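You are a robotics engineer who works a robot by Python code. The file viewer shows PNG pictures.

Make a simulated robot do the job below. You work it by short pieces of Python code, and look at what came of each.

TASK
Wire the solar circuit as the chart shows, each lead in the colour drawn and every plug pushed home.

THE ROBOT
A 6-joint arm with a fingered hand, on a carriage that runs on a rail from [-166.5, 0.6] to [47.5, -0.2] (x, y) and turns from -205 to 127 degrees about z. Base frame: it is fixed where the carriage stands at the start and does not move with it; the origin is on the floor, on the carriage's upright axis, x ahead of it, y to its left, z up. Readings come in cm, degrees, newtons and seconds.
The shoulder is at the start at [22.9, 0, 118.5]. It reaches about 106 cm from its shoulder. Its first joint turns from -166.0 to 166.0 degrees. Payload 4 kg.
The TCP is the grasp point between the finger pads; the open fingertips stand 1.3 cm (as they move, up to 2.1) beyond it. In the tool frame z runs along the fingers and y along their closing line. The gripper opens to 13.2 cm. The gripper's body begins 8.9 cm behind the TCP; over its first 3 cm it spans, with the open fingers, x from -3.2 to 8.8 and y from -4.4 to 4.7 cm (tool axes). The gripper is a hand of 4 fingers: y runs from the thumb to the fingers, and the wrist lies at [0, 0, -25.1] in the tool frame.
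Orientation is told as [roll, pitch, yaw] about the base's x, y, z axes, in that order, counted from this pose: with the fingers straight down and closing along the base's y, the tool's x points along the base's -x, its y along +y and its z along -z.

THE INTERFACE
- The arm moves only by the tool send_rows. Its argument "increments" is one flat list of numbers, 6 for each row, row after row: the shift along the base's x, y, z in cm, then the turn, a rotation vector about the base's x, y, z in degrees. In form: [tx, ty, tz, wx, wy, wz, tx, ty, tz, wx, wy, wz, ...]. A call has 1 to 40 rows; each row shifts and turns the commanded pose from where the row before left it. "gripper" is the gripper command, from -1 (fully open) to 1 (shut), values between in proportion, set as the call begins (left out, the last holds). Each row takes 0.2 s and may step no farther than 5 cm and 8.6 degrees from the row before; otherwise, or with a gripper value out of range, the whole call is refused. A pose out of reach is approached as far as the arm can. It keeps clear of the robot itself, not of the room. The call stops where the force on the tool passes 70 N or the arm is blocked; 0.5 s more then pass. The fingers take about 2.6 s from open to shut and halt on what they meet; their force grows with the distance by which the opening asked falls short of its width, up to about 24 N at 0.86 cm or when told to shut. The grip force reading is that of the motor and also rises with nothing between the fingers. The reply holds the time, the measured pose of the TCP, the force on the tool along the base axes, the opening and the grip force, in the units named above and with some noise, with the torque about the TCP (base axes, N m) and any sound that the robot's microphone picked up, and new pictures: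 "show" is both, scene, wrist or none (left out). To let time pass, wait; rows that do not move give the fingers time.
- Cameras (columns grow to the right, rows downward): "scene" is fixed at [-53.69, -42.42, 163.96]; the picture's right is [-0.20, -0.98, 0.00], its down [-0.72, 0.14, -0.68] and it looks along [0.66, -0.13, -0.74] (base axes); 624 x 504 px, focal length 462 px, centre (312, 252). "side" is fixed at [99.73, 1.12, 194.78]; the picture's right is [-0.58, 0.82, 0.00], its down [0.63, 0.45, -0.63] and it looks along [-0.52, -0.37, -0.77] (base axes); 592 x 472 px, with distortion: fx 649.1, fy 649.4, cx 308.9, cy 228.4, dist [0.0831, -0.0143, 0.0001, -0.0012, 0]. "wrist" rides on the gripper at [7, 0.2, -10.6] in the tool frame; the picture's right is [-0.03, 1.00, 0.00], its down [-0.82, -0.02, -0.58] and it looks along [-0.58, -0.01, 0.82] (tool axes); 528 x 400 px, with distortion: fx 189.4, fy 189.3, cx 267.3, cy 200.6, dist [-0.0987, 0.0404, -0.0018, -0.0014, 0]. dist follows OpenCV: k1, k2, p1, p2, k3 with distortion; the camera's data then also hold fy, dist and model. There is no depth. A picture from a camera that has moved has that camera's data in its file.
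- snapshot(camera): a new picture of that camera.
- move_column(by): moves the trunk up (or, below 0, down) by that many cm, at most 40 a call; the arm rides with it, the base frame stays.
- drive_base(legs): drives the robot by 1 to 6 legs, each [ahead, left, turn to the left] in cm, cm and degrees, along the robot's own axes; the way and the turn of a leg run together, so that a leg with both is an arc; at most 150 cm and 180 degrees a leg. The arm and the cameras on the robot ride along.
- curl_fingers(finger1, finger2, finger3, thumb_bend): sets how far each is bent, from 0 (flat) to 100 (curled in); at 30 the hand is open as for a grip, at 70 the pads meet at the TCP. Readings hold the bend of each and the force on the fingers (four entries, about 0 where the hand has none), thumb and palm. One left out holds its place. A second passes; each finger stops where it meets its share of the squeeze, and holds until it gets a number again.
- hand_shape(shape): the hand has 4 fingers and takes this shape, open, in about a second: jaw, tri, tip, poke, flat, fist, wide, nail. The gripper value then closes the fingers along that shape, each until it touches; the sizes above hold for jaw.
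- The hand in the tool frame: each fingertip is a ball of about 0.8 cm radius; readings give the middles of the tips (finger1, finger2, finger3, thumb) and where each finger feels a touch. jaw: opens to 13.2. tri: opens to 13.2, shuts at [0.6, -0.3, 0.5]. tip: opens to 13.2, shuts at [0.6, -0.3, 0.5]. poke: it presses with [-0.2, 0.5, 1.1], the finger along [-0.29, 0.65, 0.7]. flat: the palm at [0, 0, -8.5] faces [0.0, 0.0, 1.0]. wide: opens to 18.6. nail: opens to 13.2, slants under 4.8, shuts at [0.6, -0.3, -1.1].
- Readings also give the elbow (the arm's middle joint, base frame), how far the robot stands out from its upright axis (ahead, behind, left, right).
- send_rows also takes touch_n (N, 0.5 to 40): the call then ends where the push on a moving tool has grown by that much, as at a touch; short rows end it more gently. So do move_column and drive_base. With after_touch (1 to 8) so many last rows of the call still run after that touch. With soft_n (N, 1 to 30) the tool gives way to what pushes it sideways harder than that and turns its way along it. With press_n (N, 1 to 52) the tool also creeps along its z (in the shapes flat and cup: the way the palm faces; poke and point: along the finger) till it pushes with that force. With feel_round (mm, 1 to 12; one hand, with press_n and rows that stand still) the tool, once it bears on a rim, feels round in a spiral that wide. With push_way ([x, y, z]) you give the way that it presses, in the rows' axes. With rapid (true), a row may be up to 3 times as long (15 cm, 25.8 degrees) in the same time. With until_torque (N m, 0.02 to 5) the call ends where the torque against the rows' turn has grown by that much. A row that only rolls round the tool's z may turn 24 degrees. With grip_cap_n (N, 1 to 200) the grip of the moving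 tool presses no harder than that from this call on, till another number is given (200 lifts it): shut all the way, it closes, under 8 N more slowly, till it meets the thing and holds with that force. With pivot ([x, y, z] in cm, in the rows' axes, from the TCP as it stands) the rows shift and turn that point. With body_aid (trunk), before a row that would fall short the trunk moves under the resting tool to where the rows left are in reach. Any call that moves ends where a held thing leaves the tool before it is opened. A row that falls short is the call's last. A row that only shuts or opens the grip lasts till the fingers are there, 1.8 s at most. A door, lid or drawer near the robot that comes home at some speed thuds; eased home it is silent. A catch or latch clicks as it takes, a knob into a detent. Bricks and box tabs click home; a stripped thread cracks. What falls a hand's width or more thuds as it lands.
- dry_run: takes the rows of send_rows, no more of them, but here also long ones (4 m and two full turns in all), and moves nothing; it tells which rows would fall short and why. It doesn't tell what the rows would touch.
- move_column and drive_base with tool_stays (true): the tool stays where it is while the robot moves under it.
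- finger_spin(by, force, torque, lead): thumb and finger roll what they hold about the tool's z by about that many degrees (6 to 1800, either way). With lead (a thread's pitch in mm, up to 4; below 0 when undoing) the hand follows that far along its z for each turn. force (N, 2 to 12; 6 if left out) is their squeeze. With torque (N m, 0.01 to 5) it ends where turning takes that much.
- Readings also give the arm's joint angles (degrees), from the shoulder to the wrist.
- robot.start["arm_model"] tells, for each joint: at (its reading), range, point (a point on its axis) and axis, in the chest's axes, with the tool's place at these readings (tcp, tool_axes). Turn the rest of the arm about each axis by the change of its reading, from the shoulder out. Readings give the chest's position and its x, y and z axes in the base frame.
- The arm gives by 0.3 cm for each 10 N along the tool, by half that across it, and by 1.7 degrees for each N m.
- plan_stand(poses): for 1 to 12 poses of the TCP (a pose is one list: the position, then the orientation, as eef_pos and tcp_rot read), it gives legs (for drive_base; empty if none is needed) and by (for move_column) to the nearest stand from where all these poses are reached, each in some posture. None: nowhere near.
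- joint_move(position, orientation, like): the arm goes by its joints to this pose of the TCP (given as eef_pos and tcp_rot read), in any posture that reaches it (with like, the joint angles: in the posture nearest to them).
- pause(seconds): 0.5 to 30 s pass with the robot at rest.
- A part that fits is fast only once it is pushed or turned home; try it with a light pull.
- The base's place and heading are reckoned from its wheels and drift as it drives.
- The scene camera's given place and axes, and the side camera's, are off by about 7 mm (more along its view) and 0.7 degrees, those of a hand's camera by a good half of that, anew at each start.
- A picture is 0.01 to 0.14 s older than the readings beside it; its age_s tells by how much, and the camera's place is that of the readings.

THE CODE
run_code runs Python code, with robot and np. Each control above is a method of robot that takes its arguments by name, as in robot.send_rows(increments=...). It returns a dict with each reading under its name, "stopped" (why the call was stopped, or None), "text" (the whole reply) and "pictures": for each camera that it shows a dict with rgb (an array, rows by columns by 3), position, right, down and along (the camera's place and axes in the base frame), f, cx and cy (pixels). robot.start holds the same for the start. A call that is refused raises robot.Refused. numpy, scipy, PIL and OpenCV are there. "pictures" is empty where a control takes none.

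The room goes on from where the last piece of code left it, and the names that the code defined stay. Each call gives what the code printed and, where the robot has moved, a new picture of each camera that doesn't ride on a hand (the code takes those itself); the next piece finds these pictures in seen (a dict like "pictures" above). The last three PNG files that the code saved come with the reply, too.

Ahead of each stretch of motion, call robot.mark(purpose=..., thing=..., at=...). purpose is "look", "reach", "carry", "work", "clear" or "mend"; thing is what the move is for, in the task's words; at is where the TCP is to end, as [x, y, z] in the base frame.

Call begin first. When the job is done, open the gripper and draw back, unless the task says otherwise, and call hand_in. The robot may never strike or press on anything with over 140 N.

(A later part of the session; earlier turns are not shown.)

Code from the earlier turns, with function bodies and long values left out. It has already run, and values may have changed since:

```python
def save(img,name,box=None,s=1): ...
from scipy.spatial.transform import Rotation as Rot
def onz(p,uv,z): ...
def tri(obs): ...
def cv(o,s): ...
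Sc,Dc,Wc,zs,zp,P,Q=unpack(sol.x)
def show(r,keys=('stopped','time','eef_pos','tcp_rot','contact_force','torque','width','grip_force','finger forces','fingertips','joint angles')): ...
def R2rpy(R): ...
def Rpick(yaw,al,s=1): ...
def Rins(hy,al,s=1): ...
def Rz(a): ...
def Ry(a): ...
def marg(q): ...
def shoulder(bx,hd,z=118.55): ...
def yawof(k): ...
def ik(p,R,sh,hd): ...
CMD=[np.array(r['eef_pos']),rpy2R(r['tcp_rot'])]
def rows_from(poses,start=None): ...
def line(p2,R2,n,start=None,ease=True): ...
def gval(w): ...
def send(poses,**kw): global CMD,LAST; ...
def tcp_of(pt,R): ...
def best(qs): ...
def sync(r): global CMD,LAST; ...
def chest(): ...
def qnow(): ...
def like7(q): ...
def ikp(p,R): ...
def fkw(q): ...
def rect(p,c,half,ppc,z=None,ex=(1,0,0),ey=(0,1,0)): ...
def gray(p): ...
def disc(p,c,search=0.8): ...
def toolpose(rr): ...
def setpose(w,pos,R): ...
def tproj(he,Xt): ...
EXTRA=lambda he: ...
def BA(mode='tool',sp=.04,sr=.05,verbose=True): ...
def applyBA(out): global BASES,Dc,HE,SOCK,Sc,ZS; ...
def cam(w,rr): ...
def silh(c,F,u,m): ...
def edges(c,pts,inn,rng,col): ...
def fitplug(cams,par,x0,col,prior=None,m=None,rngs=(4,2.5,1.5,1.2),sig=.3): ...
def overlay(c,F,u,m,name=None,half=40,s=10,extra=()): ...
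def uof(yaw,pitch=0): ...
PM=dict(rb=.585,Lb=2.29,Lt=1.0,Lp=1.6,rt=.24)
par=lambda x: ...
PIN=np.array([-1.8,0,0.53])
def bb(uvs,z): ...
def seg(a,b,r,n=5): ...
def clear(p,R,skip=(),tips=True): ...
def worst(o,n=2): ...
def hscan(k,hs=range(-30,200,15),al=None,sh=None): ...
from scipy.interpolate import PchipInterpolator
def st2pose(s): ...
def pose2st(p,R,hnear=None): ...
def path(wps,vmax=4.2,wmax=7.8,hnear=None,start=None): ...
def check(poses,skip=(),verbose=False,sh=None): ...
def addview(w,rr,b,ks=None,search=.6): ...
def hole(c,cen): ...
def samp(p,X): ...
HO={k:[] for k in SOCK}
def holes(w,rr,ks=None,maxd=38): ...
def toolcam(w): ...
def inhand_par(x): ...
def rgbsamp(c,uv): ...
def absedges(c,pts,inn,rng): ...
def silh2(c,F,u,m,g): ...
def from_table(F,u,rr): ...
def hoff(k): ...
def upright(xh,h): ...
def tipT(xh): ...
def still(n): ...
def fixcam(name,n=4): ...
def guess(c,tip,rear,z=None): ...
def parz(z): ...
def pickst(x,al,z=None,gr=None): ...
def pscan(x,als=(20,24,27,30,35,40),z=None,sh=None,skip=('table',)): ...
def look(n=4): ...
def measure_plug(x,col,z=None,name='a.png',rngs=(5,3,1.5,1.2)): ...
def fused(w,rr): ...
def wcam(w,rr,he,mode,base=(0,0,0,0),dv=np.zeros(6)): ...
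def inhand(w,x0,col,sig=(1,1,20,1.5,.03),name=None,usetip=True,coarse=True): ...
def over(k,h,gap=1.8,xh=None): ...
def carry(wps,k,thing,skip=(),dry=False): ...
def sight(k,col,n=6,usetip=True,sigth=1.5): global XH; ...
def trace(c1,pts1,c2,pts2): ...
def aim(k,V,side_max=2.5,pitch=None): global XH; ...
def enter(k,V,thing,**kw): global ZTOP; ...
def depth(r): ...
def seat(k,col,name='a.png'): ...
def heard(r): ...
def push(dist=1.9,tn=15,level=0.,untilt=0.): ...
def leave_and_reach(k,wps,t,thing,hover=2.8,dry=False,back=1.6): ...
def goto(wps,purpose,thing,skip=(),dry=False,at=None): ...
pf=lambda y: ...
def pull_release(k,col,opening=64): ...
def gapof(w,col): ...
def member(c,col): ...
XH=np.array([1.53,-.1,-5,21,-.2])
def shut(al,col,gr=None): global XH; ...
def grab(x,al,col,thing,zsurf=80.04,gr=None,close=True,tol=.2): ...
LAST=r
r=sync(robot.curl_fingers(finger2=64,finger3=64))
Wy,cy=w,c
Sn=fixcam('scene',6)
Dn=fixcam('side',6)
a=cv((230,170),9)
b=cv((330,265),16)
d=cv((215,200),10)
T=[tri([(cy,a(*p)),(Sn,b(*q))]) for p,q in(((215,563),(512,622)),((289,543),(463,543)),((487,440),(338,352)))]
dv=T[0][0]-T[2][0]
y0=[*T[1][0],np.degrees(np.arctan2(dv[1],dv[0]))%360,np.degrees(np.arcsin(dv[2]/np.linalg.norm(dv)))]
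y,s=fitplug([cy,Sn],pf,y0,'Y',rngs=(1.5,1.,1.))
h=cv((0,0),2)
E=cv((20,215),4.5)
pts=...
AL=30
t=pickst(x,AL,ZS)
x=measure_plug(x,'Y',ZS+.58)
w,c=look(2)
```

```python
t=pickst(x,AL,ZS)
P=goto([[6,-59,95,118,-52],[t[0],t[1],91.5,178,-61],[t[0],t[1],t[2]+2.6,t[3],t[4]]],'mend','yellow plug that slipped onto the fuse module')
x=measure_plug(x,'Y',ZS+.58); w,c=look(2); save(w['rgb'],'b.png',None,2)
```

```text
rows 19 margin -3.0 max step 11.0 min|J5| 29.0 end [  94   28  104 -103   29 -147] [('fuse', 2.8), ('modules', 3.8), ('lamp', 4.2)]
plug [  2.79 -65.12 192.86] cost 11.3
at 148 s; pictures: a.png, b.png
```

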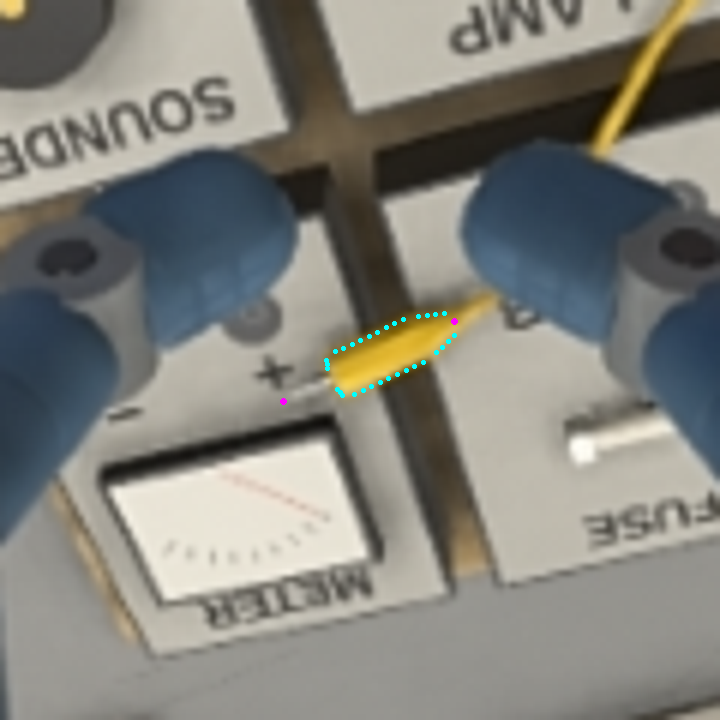

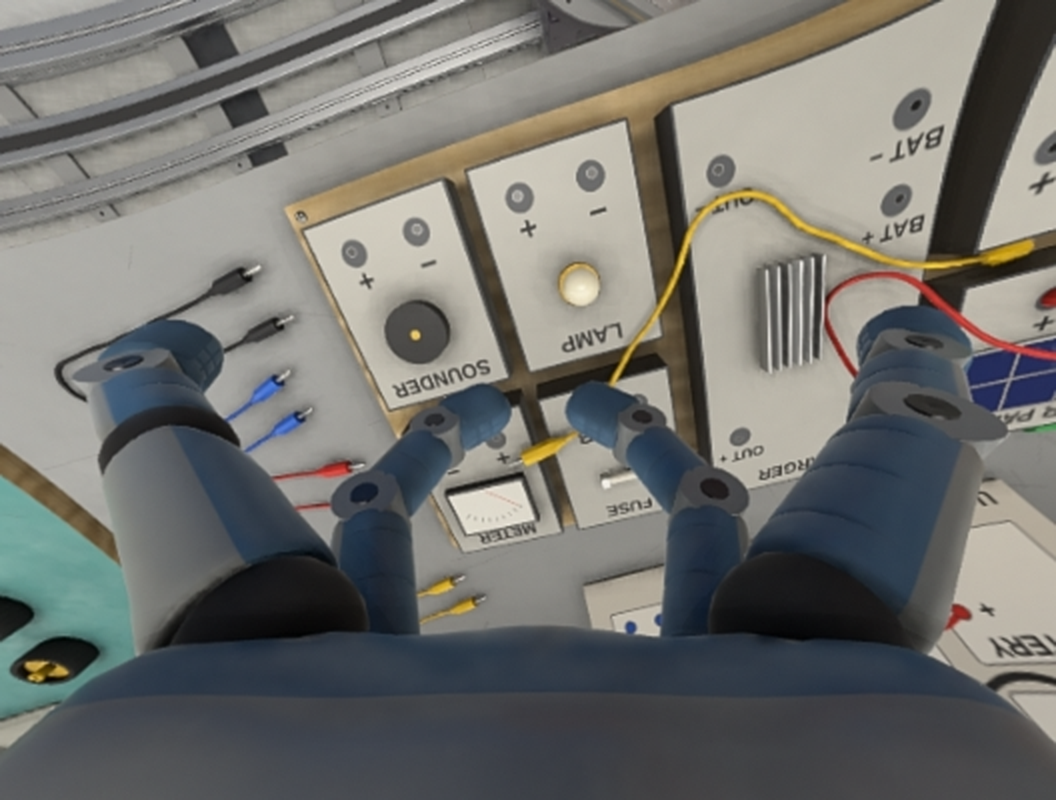

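```python
def jpath(wps,vmax=4.2,wmax=7.8,jmax=14):
    Qs=[ikp(*CMD)]+[ikp(*st2pose(np.array(w,float))) for w in wps]; Qs=np.array(Qs)
    def dist(a,b,A=None,B=None):
        (p,R),(p2,R2)=A or fkw(a)[:2],B or fkw(b)[:2]; return max(np.linalg.norm(p2-p)/vmax,np.degrees(Rot.from_matrix(R2@R.T).magnitude())/wmax,np.abs(a-b).max()/jmax,1e-3)
    t=np.r_[0,np.cumsum([dist(a,b) for a,b in zip(Qs[:-1],Qs[1:])])]
    f=PchipInterpolator(t,Qs) if len(Qs)>2 else (lambda x:Qs[0]+(Qs[1]-Qs[0])*(np.asarray(x)/t[-1])[...,None])
    tt=np.linspace(0,t[-1],120); Sx=f(tt); Fk=[fkw(q)[:2] for q in Sx]; L=np.r_[0,np.cumsum([dist(Sx[i],Sx[i+1],Fk[i],Fk[i+1]) for i in range(119)])]
    n=int(np.ceil(L[-1]+1.0)); wts=np.ones(n)
    if n>=3: wts[0]=wts[-1]=.5
    P=[fkw(q)[:2] for q in f(np.interp(np.cumsum(wts)/wts.sum()*L[-1],L,tt))]
    P=[(p,Rot.from_matrix(R).as_matrix()) for p,R in P]; P[-1]=st2pose(np.array(wps[-1],float)); return P
def run(P,purpose,thing,skip=(),at=None,dry=False,verbose=False):
    if not check(P,skip=skip,verbose=verbose) or dry: print('NOT MOVED'); return False
    robot.mark(purpose=purpose,thing=thing,at=list(map(float,P[-1][0] if at is None else at)))
    P=P+[P[-1]]
    for i in range(0,len(P),40):
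        r=send(P[i:i+40])
        if r['stopped']: break
    show(r,('time','stopped','contact_force','grip_force','joint angles')); return not r['stopped']
P=jpath([[t[0],t[1],92,185,-59],[t[0],t[1],t[2]+2.6,t[3],t[4]]])
if run(P,'mend','yellow plug that slipped onto the fuse module'):
    x=measure_plug(x,'Y',ZS+.58); w,c=look(2); save(w['rgb'],'b.png',None,2)
```

```text
rows 19 margin 9.0 max step 13.0 min|J5| 29.0 end [  94   28  104 -103   29 -147] [('fuse', 2.8), ('modules', 3.8), ('lamp', 4.2)]
{'time': 152.8, 'stopped': None, 'contact_force': [-0.1, 0.4, -0.3], 'grip_force': 0.2, 'joint angles': [93.6, 28.3, 0.0, 103.6, -103.1, 29.0, -147.2]}
plug [  2.94 -65.   192.68] cost 6.6
at 153 s; pictures: scene, side, a.png, b.png
```

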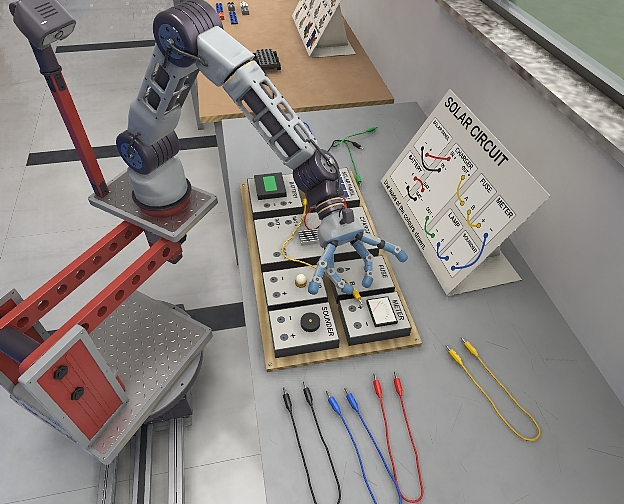

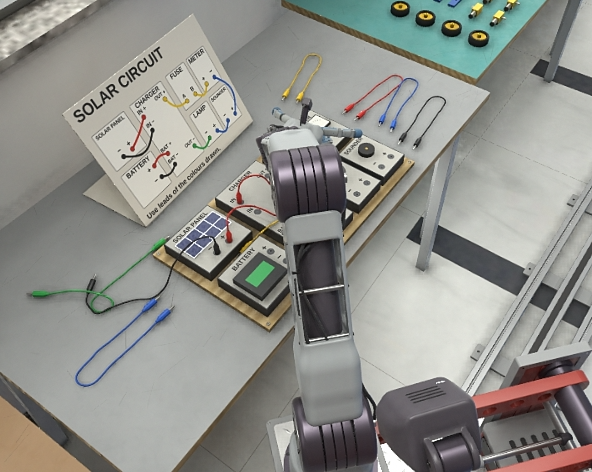

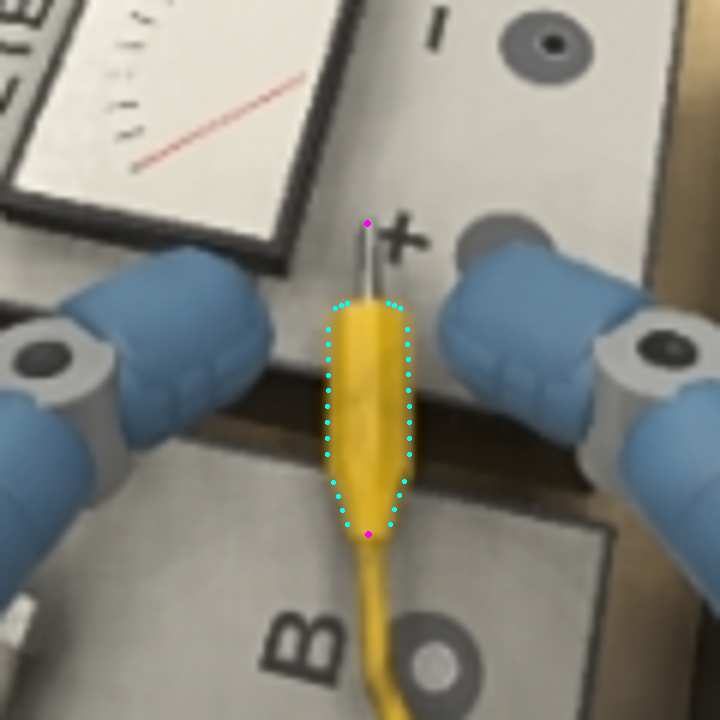

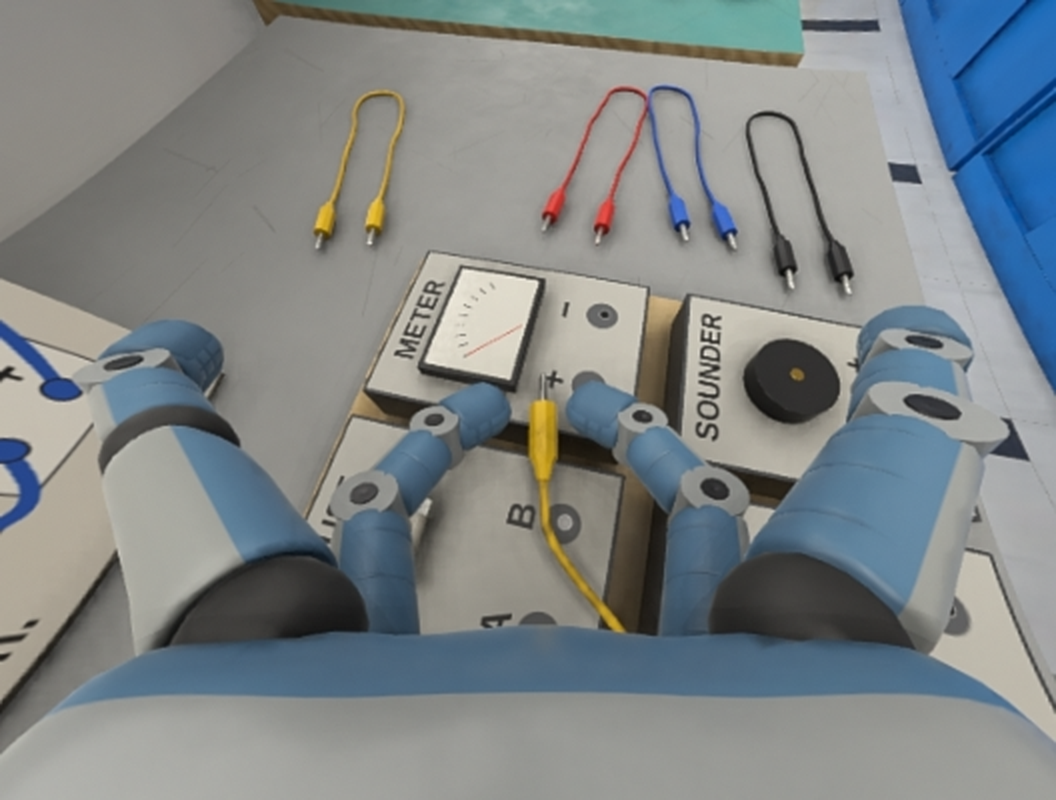

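```python
def descend(x,al,thing,zsurf=80.04,gr=None,purpose='reach',side=0.):
    t=pickst(x,al,zsurf,gr); p,R=st2pose(t); p=p+R[:,1]*side
    robot.mark(purpose=purpose,thing=thing,at=list(map(float,p)))
    w=robot.snapshot(camera='wrist')['pictures']['wrist']; pf_,Rf=fused(w,LAST)
    p=CMD[0]+p-pf_; R=R@Rf.T@CMD[1]
    dz=CMD[0][2]-p[2]; top=min(1.2,dz*.5); n=max(2,int(np.ceil((dz-top)/.5)))
    P=line(p+[0,0,top],R,n,ease=False)+[(p+[0,0,h],R) for h in (.8,.45,.25,.1,-.05,-.18,-.25) if h<top]
    r=send(P+[P[-1]],touch_n=1.8); w=robot.snapshot(camera='wrist')['pictures']['wrist']; pm,Rm=fused(w,r); zp_=(pm+Rm@PIN)[2]-zsurf
    print('touch',r['stopped'] is not None,'pinch over surface',round(zp_,2),r['contact_force'],r['finger forces'],r.get('touch')); save(w['rgb'],'a.png',(150,130,390,330),4); return zp_
descend(x,AL,'yellow plug that slipped onto the fuse module',ZS,1.55,'mend')
```

```text
touch True pinch over surface 0.85 [1.2, 0.2, 2.0] [0.0, 1.7, 0.0, 0.1, 0.0, 0.0] [None, [-2.37, 1.69, 1.44], None, None]
at 156 s; pictures: scene, side, a.png
```

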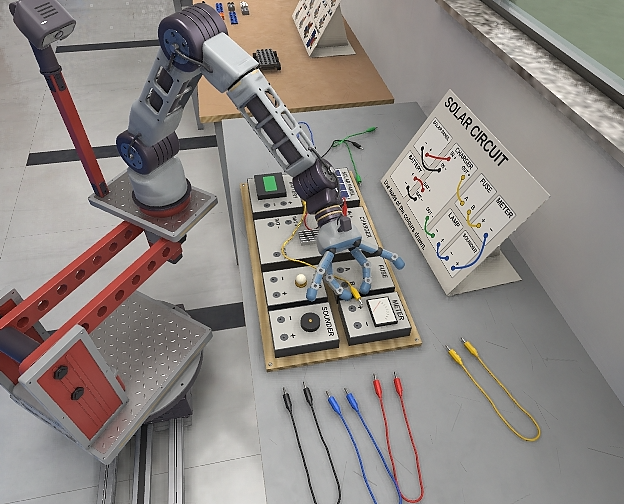

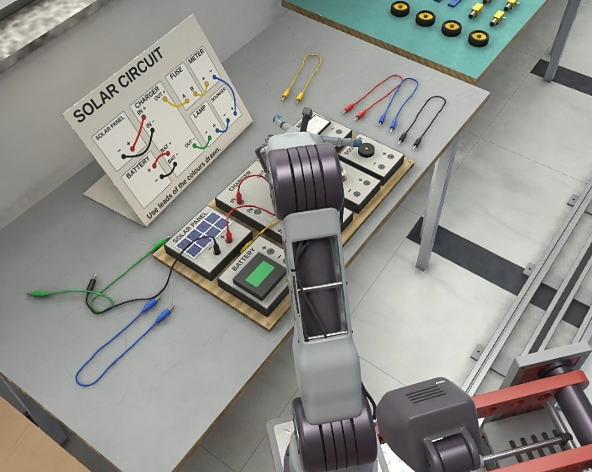

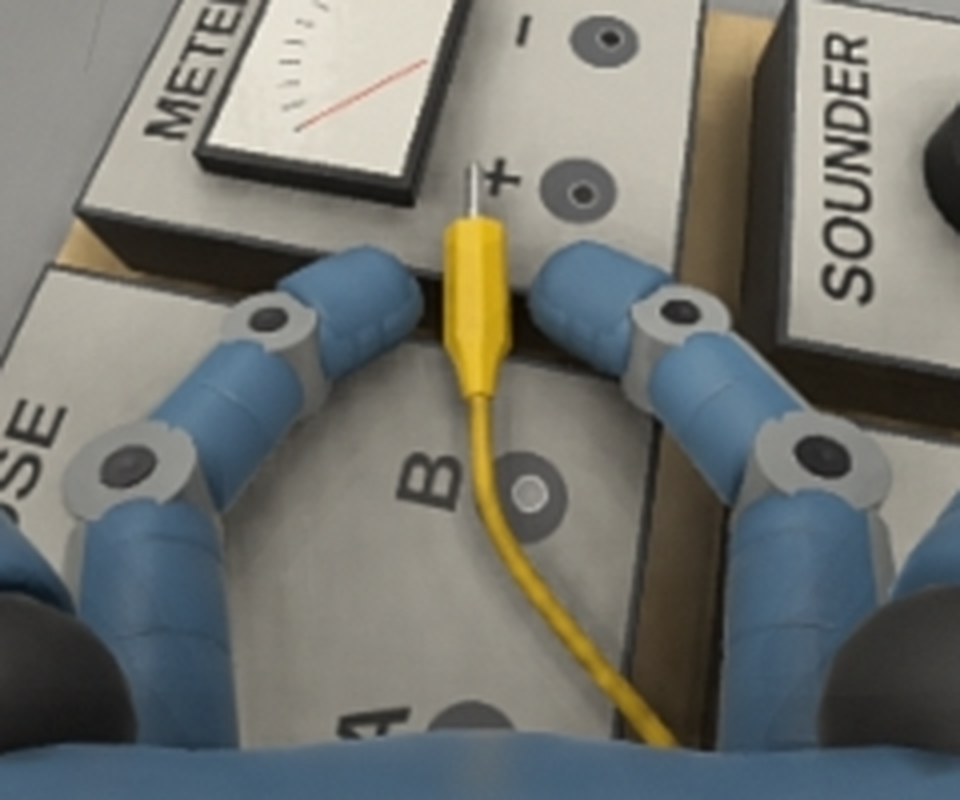

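```python
def fs(r): return (r['time'],r['contact_force'],r['finger forces'][1:3],r['fingertips'][1:3],(r.get('touch') or [None]*4)[1:3],r['bend'][1:3])
uv=uof(x[2]); p0,R=CMD
r=send([(p0+[0,0,.08],R)]*2); print(fs(r))
r=robot.curl_fingers(finger2=67.5,finger3=67.5); LAST=r; print(fs(r))
p0,R=CMD
r=send([(p0-uv*.3,R)]+[(p0-uv*.3-[0,0,h],R) for h in(.12,.24,.36,.45,.45)],touch_n=4); print(fs(r))
w,c=look(1); print(pose2st(*w['fz'])[2]-ZS); save(w['rgb'],'a.png',(210,150,330,270),6)
```

```text
(156.4, [-0.9, -0.3, 0.2], [0.0, 0.1], [[-1.84, 1.88, 0.52], [-1.77, -1.83, 0.48]], [None, None], [64.0, 64.0])
(157.7, [0.7, 0.2, 0.2], [0.3, 0.3], [[-1.82, 1.54, 0.48], [-1.77, -1.08, 0.47]], [None, [-2.04, -0.45, 0.65]], [66.0, 68.0])
(159.7, [0.8, 0.2, 2.4], [0.9, 2.5], [[-1.81, 1.32, 0.47], [-1.8, -1.3, 0.46]], [[-1.85, 0.57, 0.64], [-2.19, -1.08, 0.71]], [67.0, 67.0])
0.7608004459461455
at 160 s; pictures: scene, side, a.png
```

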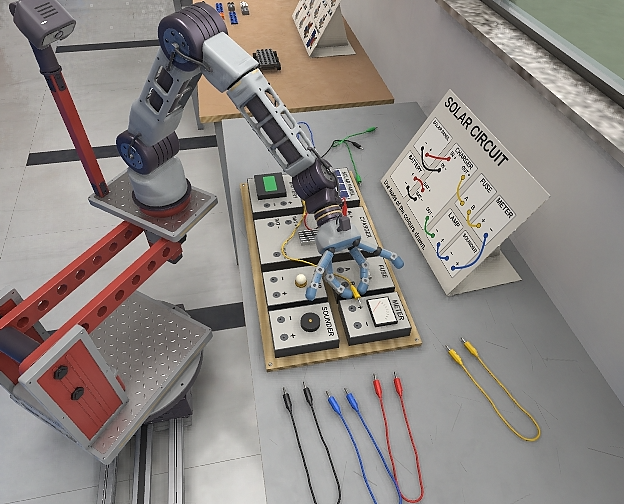

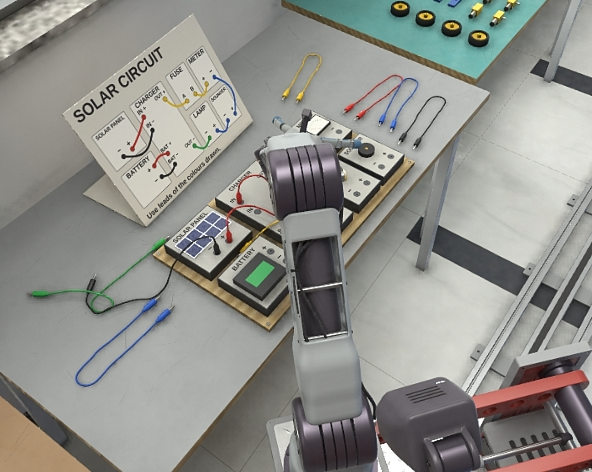

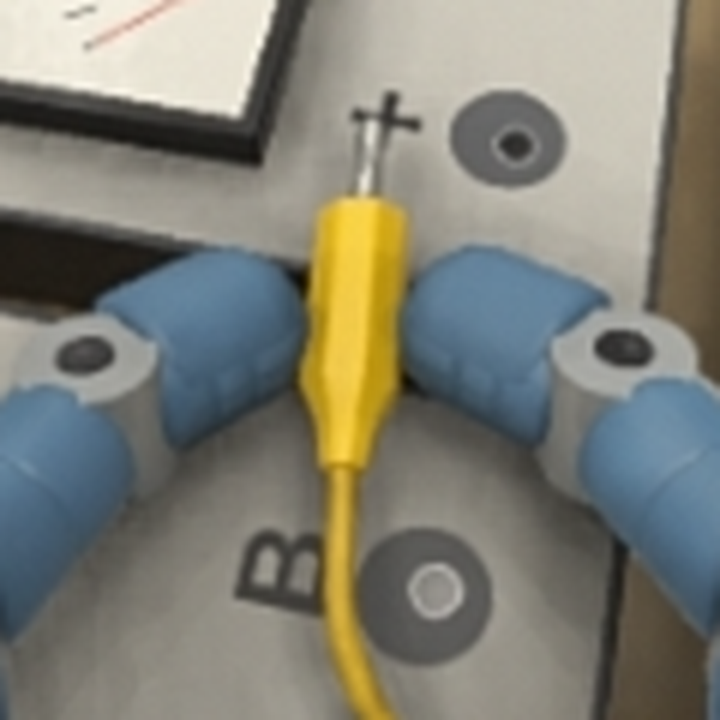

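```python
s=pose2st(*CMD,hnear=192); p0,R=CMD; pin=p0+R@PIN; R2=Rz(-5)@R
r=send([(pin-R2@PIN,R2)]*2); print(fs(r))
CURL=76; shut(AL,'Y',1.65); print(fs(LAST))
```

```text
(160.6, [0.5, -0.2, 2.0], [1.0, 2.7], [[-1.81, 1.32, 0.47], [-1.82, -1.23, 0.52]], [[-1.99, 0.58, 0.61], [-2.14, -1.0, 0.68]], [67.0, 67.0])
[0.0, 6.4, 8.1, 0.0, 0.0, 0.1] [[-1.69, 1.08, 0.39], [-1.69, -1.19, 0.53]] [None, [-1.92, 0.49, 0.32], [-1.97, -0.78, 0.57], None]
in hand [ 1.53 -0.08  7.78 29.93 -0.25] 10.8
(161.8, [0.2, -0.3, 1.1], [6.4, 8.1], [[-1.69, 1.08, 0.39], [-1.69, -1.19, 0.53]], [[-1.92, 0.49, 0.32], [-1.97, -0.78, 0.57]], [69.0, 68.0])
at 162 s; pictures: scene, side, a.png
```

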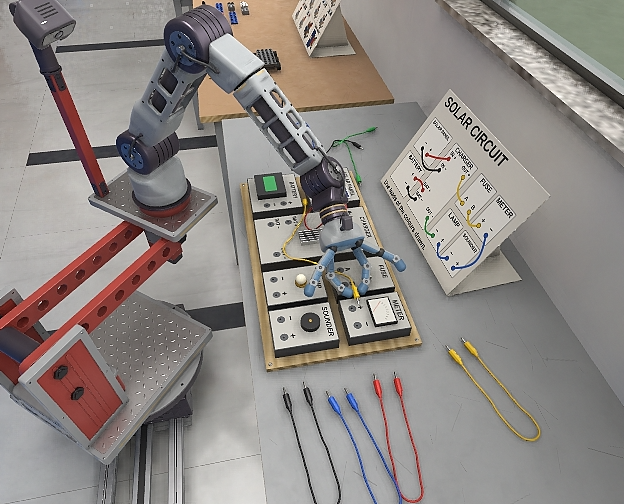

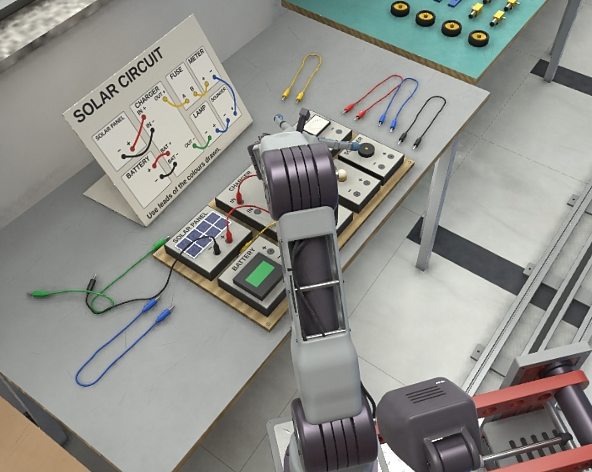

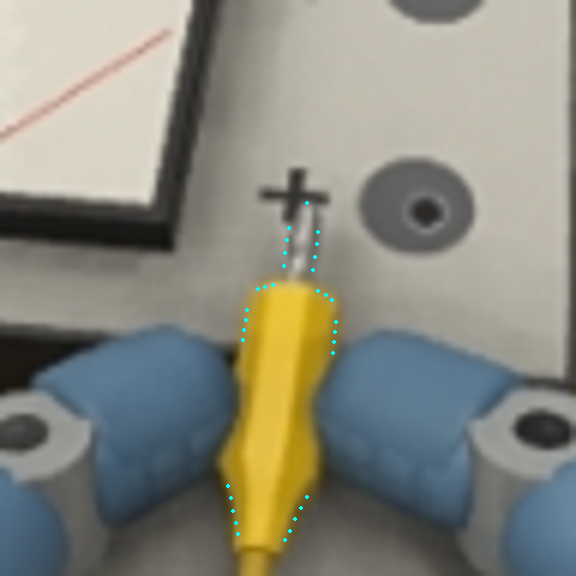

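```python
s0=pose2st(*CMD,hnear=187)
P1=path([[s0[0]-.5,s0[1]+.3,88.5,s0[3],-60],[3,-52,91,165,-62],[2,-41,90.5,150,-63]])
s1=pose2st(*P1[-1],hnear=150); P2=path([[-3.6,-31,90,146,-63]],vmax=2.4,start=P1[-1])
ok=run(P1[:-1]+P2,'mend','yellow lead: second plug out of the groove')
print(fs(LAST))
save(fixcam('scene',1)['rgb'],'a.png',(240,170,350,280),9)
w,c=look(1); print(inhand(w,XH,'Y',name='b.png')[:2])
```

```text
rows 13 margin 19.0 max step 5.0 min|J5| 35.0 end [ 115   26  106  -87   50 -147] [('fuse', 2.1), ('modules', 3.1), ('lamp', 3.7)]
{'time': 164.9, 'stopped': None, 'contact_force': [-0.3, 0.2, 0.1], 'grip_force': 6.5, 'joint angles': [114.6, 25.9, 0.0, 105.7, -87.6, 50.3, -146.5]}
(164.9, [-0.3, 0.2, 0.1], [6.7, 6.8], [[-1.69, 1.08, 0.39], [-1.69, -1.19, 0.53]], [[-1.77, 0.56, 0.31], [-1.72, -0.59, 0.36]], [69.0, 68.0])
(array([ 1.56, -0.05,  8.43, 32.45, -0.25]), np.float64(7.311079529713435))
at 165 s; pictures: scene, side, a.png, b.png
```

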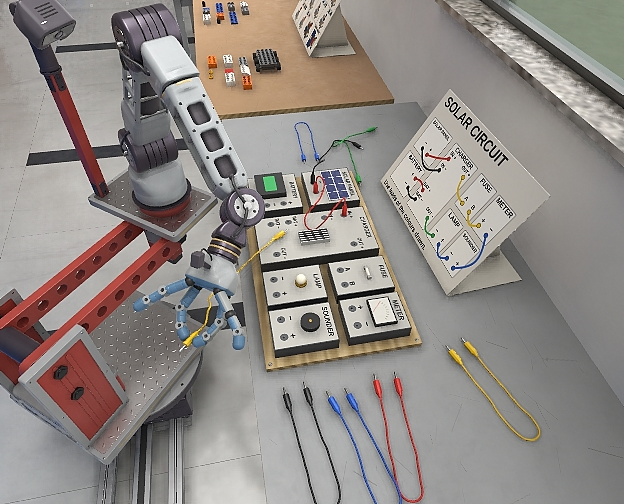

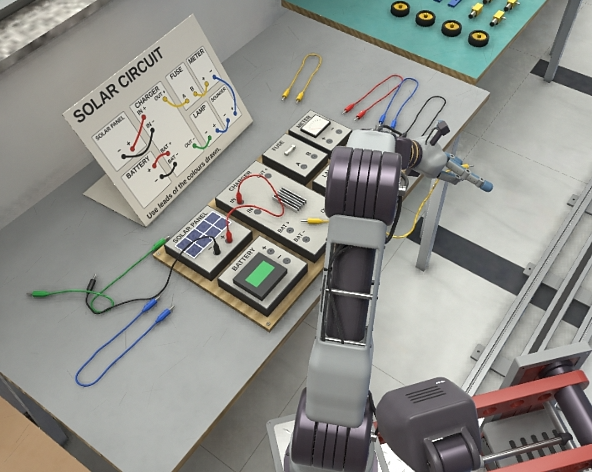

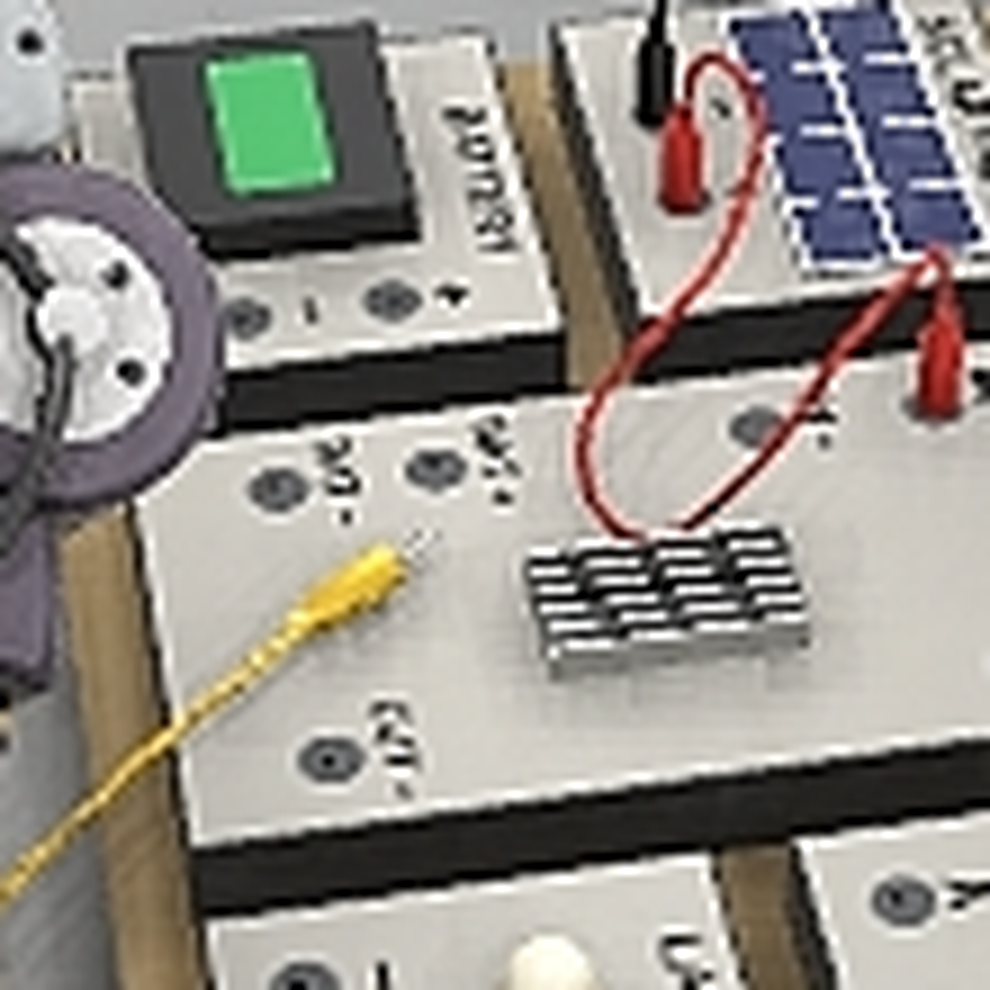

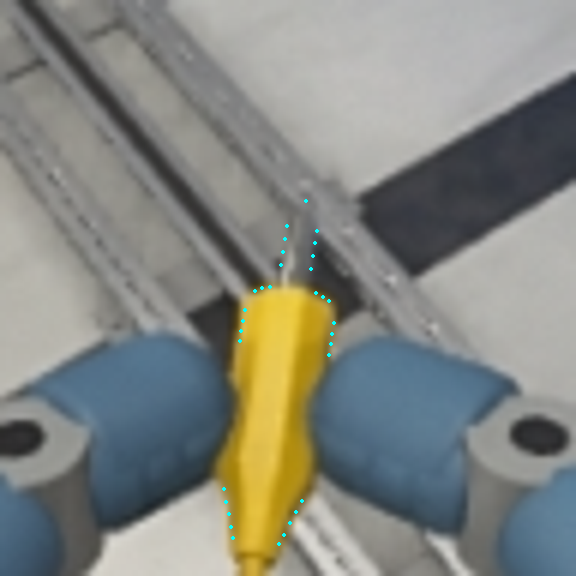

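```python
XH=np.array([1.56,-.05,8.4,32.4,-.12]); XH=inhand(w,XH,'Y',sig=(1,1,20,1,.02))[0]; print(XH)
for w_,rr_ in ((Wy,None),): pass
P=jpath([[4,-46,97,105,-35],[9,-58,97,45,8],over('FA',10,4.2),over('FA',6,1.5)])
if run(P,'carry','yellow lead, plug for FUSE A'):
    print(fs(LAST)); V=sight('FA','Y',n=2,sigth=2)
    Sn=fixcam('scene',1); p,R=V['p'],V['R']; F,u,_=inhand_par(V['xh']); overlay(Sn,p+R@F,R@u,PM,'c.png',half=18,s=22);
```

```text
[ 1.5  -0.05  8.51 33.12 -0.12]
rows 25 margin 12.0 max step 14.0 min|J5| 38.0 end [ 91  22 101 -37  38 -21] [('modules', 3.2), ('lamp', 3.4), ('fuse', 5.5)]
{'time': 170.3, 'stopped': None, 'contact_force': [0.5, -0.1, 0.9], 'grip_force': 6.8, 'joint angles': [91.2, 22.1, 0.0, 100.9, -37.2, 37.3, -21.4]}
(170.3, [0.5, -0.1, 0.9], [6.7, 6.6], [[-1.69, 1.08, 0.39], [-1.69, -1.19, 0.53]], [[-1.88, 0.44, 0.4], [-1.81, -0.68, 0.41]], [70.0, 68.0])
in hand [ 1.5  -0.05  8.51 33.12 -0.12] -> [ 1.47 -0.06  6.99 31.44 -0.12] 11.1 disc (array([0.2 , 0.09, 0.  ]), 0.015, 0.817)
hole [0.07 0.14 0.  ] 0.76 before [[0.08, 0.1, 0.89, 35.87], [-0.15, 0.14, 0.55, 37.67]]
at 170 s; pictures: scene, side, a.png, b.png, c.png
```

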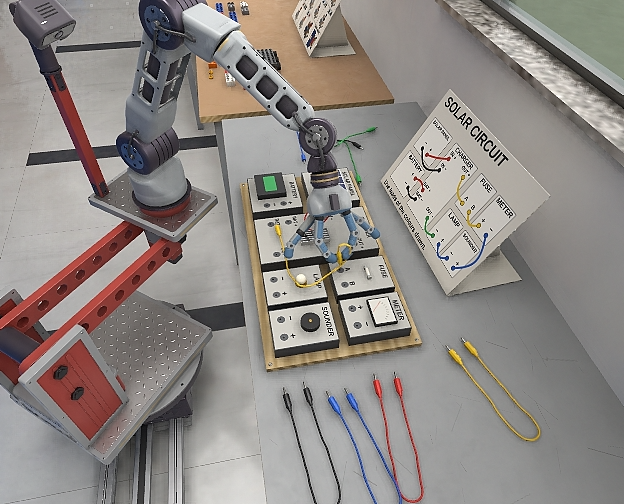

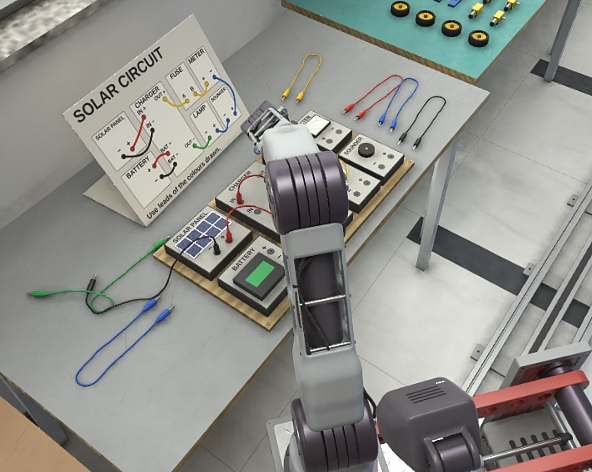

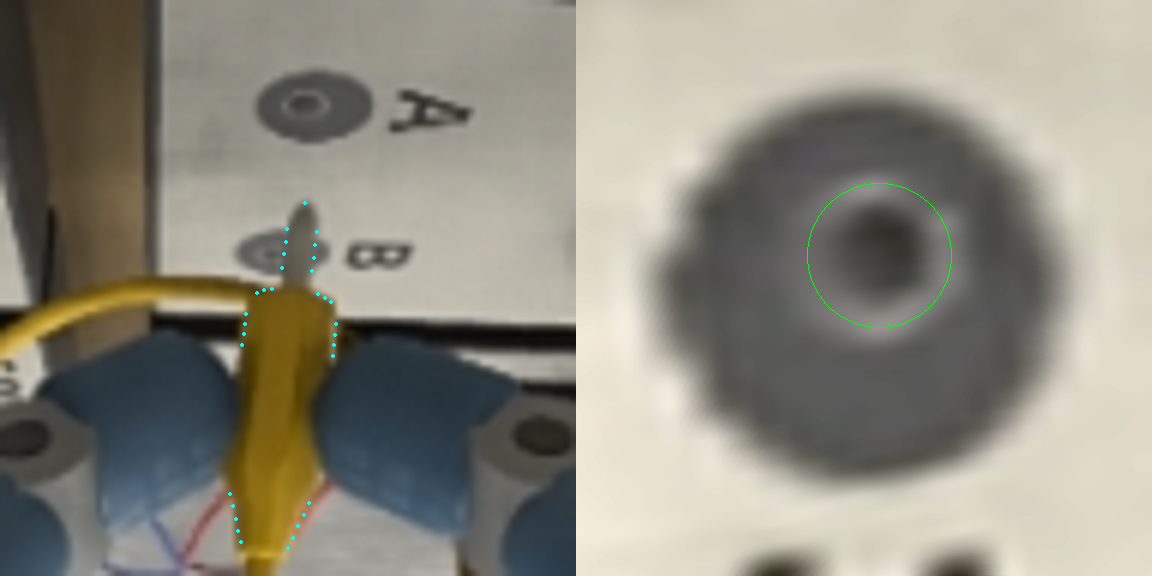

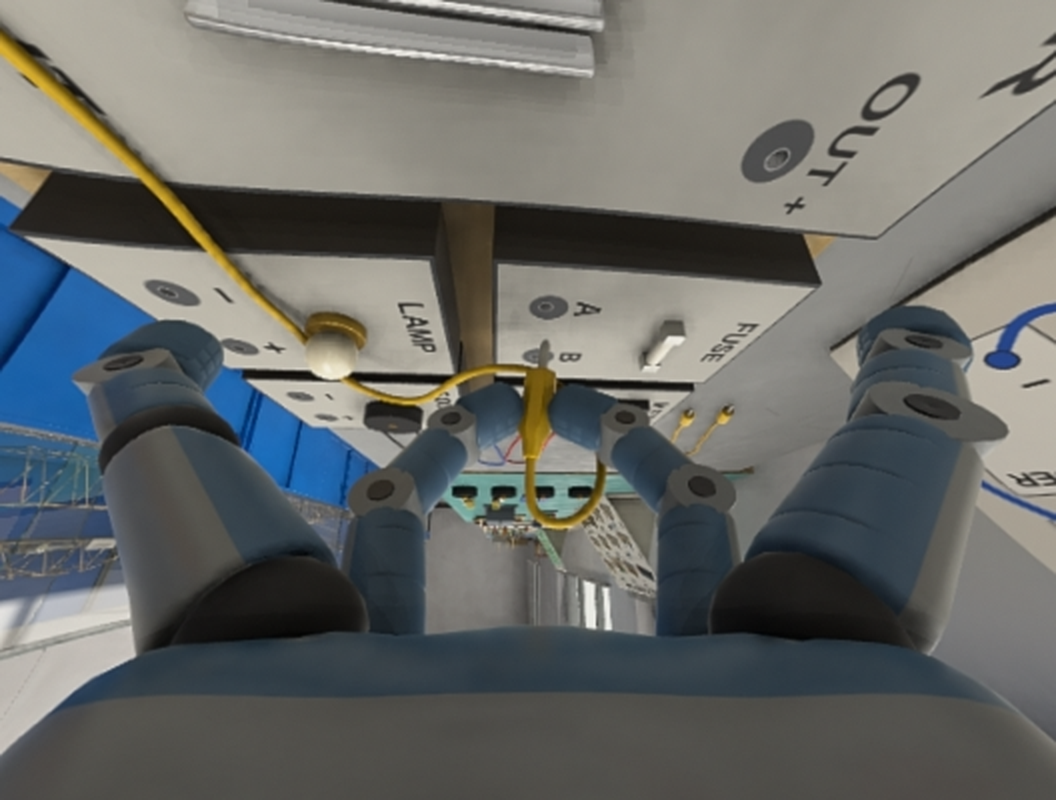

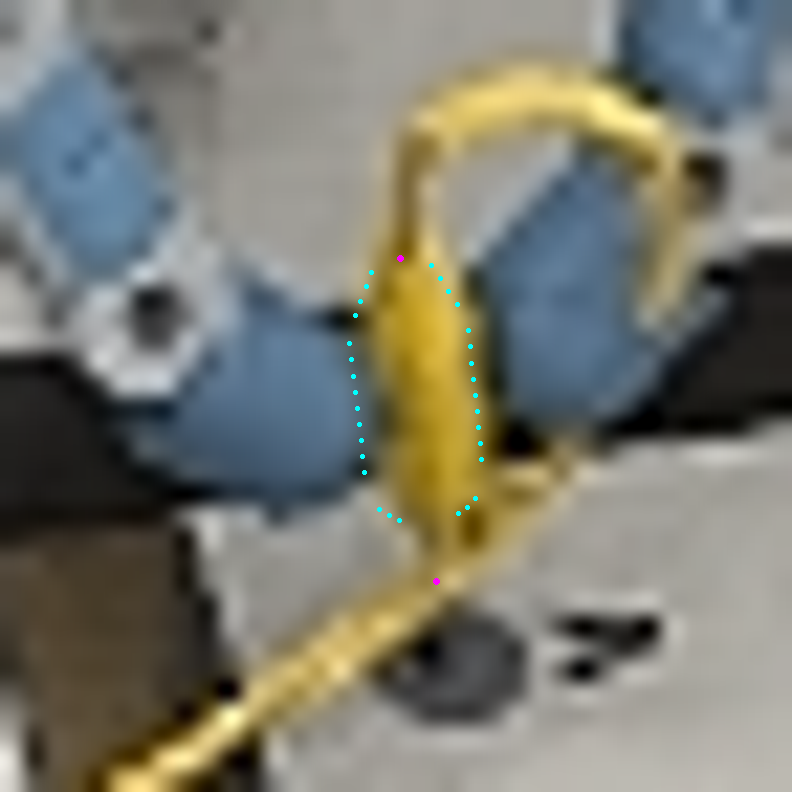

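```python
import inspect
save(V['w']['rgb'],'b.png',None,2)
s_=fixcam('scene',2); save(s_['rgb'],'c.png',None,2)
```

```text
at 170 s; pictures: b.png, c.png
```

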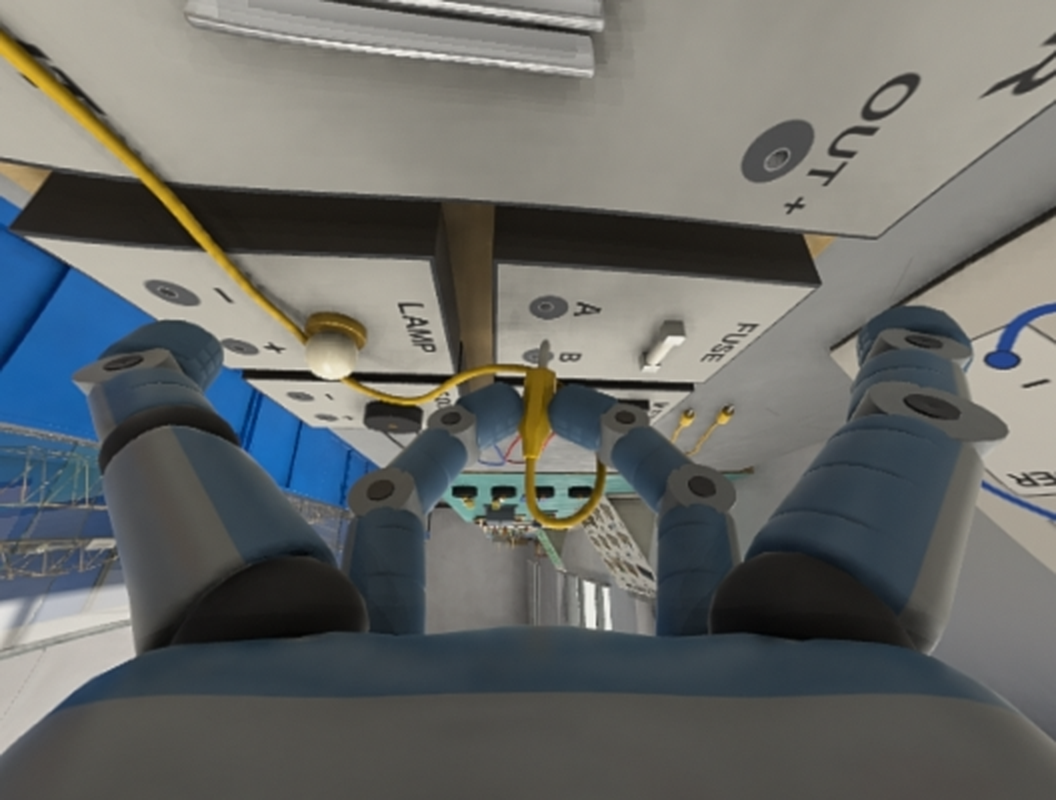

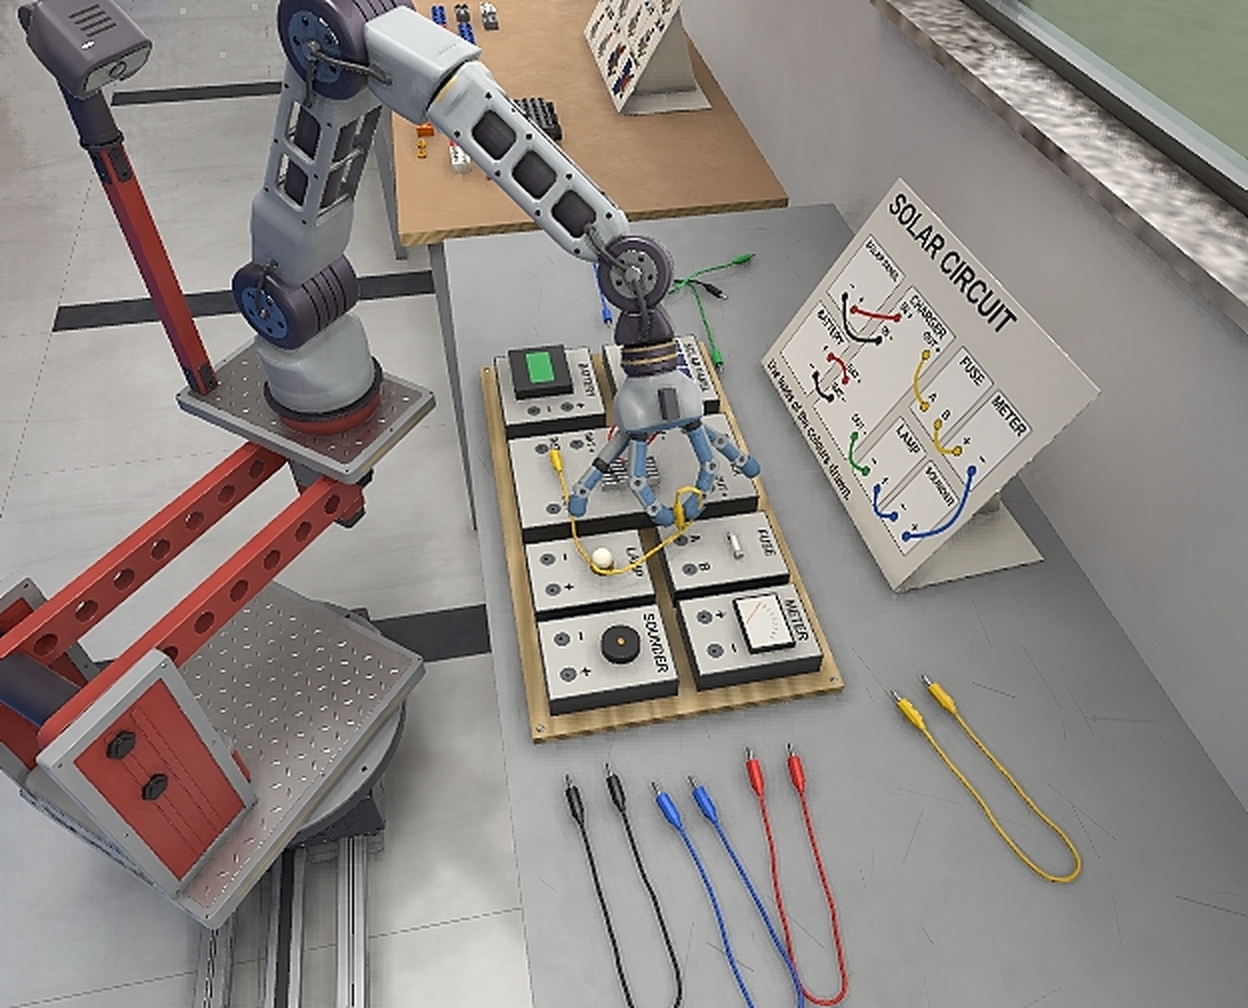

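```python
HO['FA']=[HO['FA'][0]]
dep=enter('FA',V,'yellow lead, plug into FUSE A',side_max=5,pitch=29)
print(fs(LAST)); print(pose2st(*CMD), worst(clear(*CMD,skip=('FA',),tips=False),3))
w,c=look(2); save(w['rgb'],'a.png',(150,110,390,310),4)
```

```text
shift [ 0.08 -0.28 -1.32] turn [ 5.58 -3.5  -0.17]
depth 0.43 stopped True F [0.5, 0.3, -0.2] fingers [0.0, 6.9, 6.7, 0.1, 0.0, 0.0] []
(173.0, [0.5, 0.3, -0.2], [6.9, 6.7], [[-1.69, 1.08, 0.39], [-1.69, -1.19, 0.53]], [[-1.93, 0.5, 0.42], [-1.74, -0.52, 0.46]], [70.0, 68.0])
[ 11.76 -63.09  86.75   6.22  28.72] [('modules', 0.6), ('lamp', 2.9), ('fuse', 3.1)]
at 173 s; pictures: scene, side, a.png
```

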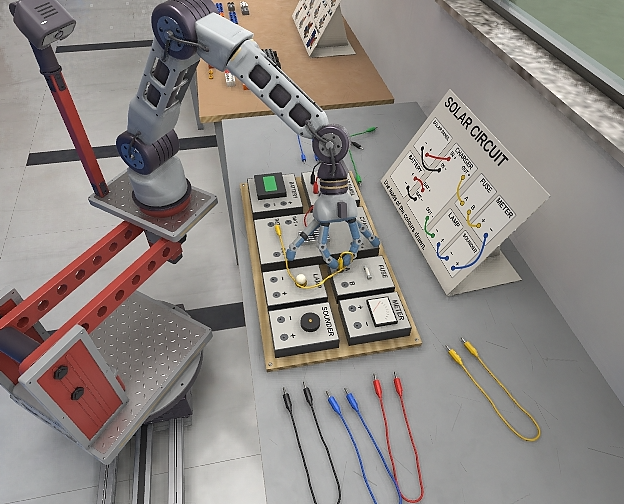

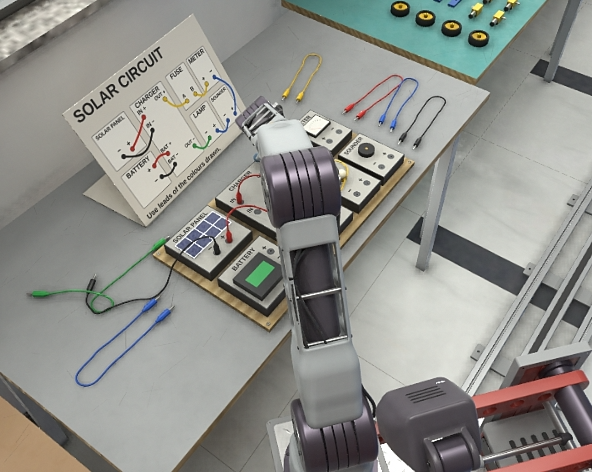

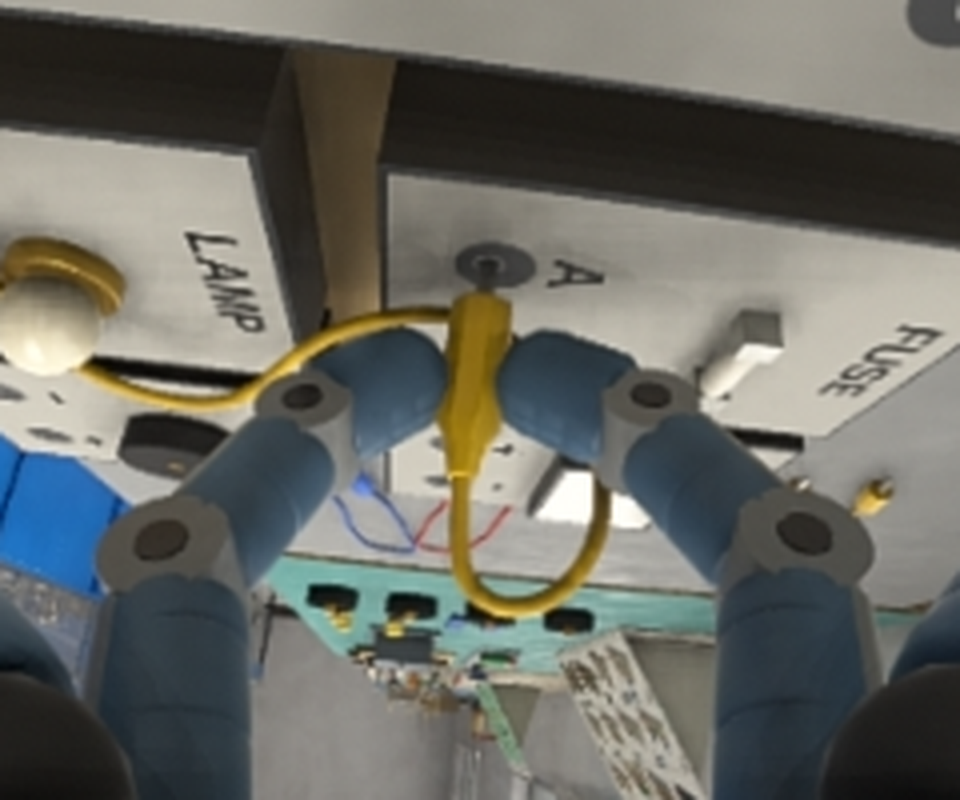

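```python
r=push(2.55-dep,16,level=.8,untilt=7)
print(fs(r)); x2,F=seat('FA','Y'); save(look(1)[0]['rgb'],'b.png',(150,110,390,310),4)
```

```text
depth 1.71 stopped False F [0.0, -0.2, 12.6] fingers [0.1, 10.2, 9.6, 0.0, 0.0, 0.0] ['heard: snap']
None
(175.1, [0.0, -0.2, 12.6], [10.2, 9.6], [[-1.8, 0.98, 0.27], [-1.82, -1.07, 0.49]], [[-1.92, 0.49, 0.15], [-1.74, -0.6, 0.4]], [70.0, 68.0])
in hand [ 1.17 -0.08  1.23 30.72 -0.13] body front [ 0.12  0.19 -0.05]
at 175 s; pictures: scene, side, a.png, b.png
```

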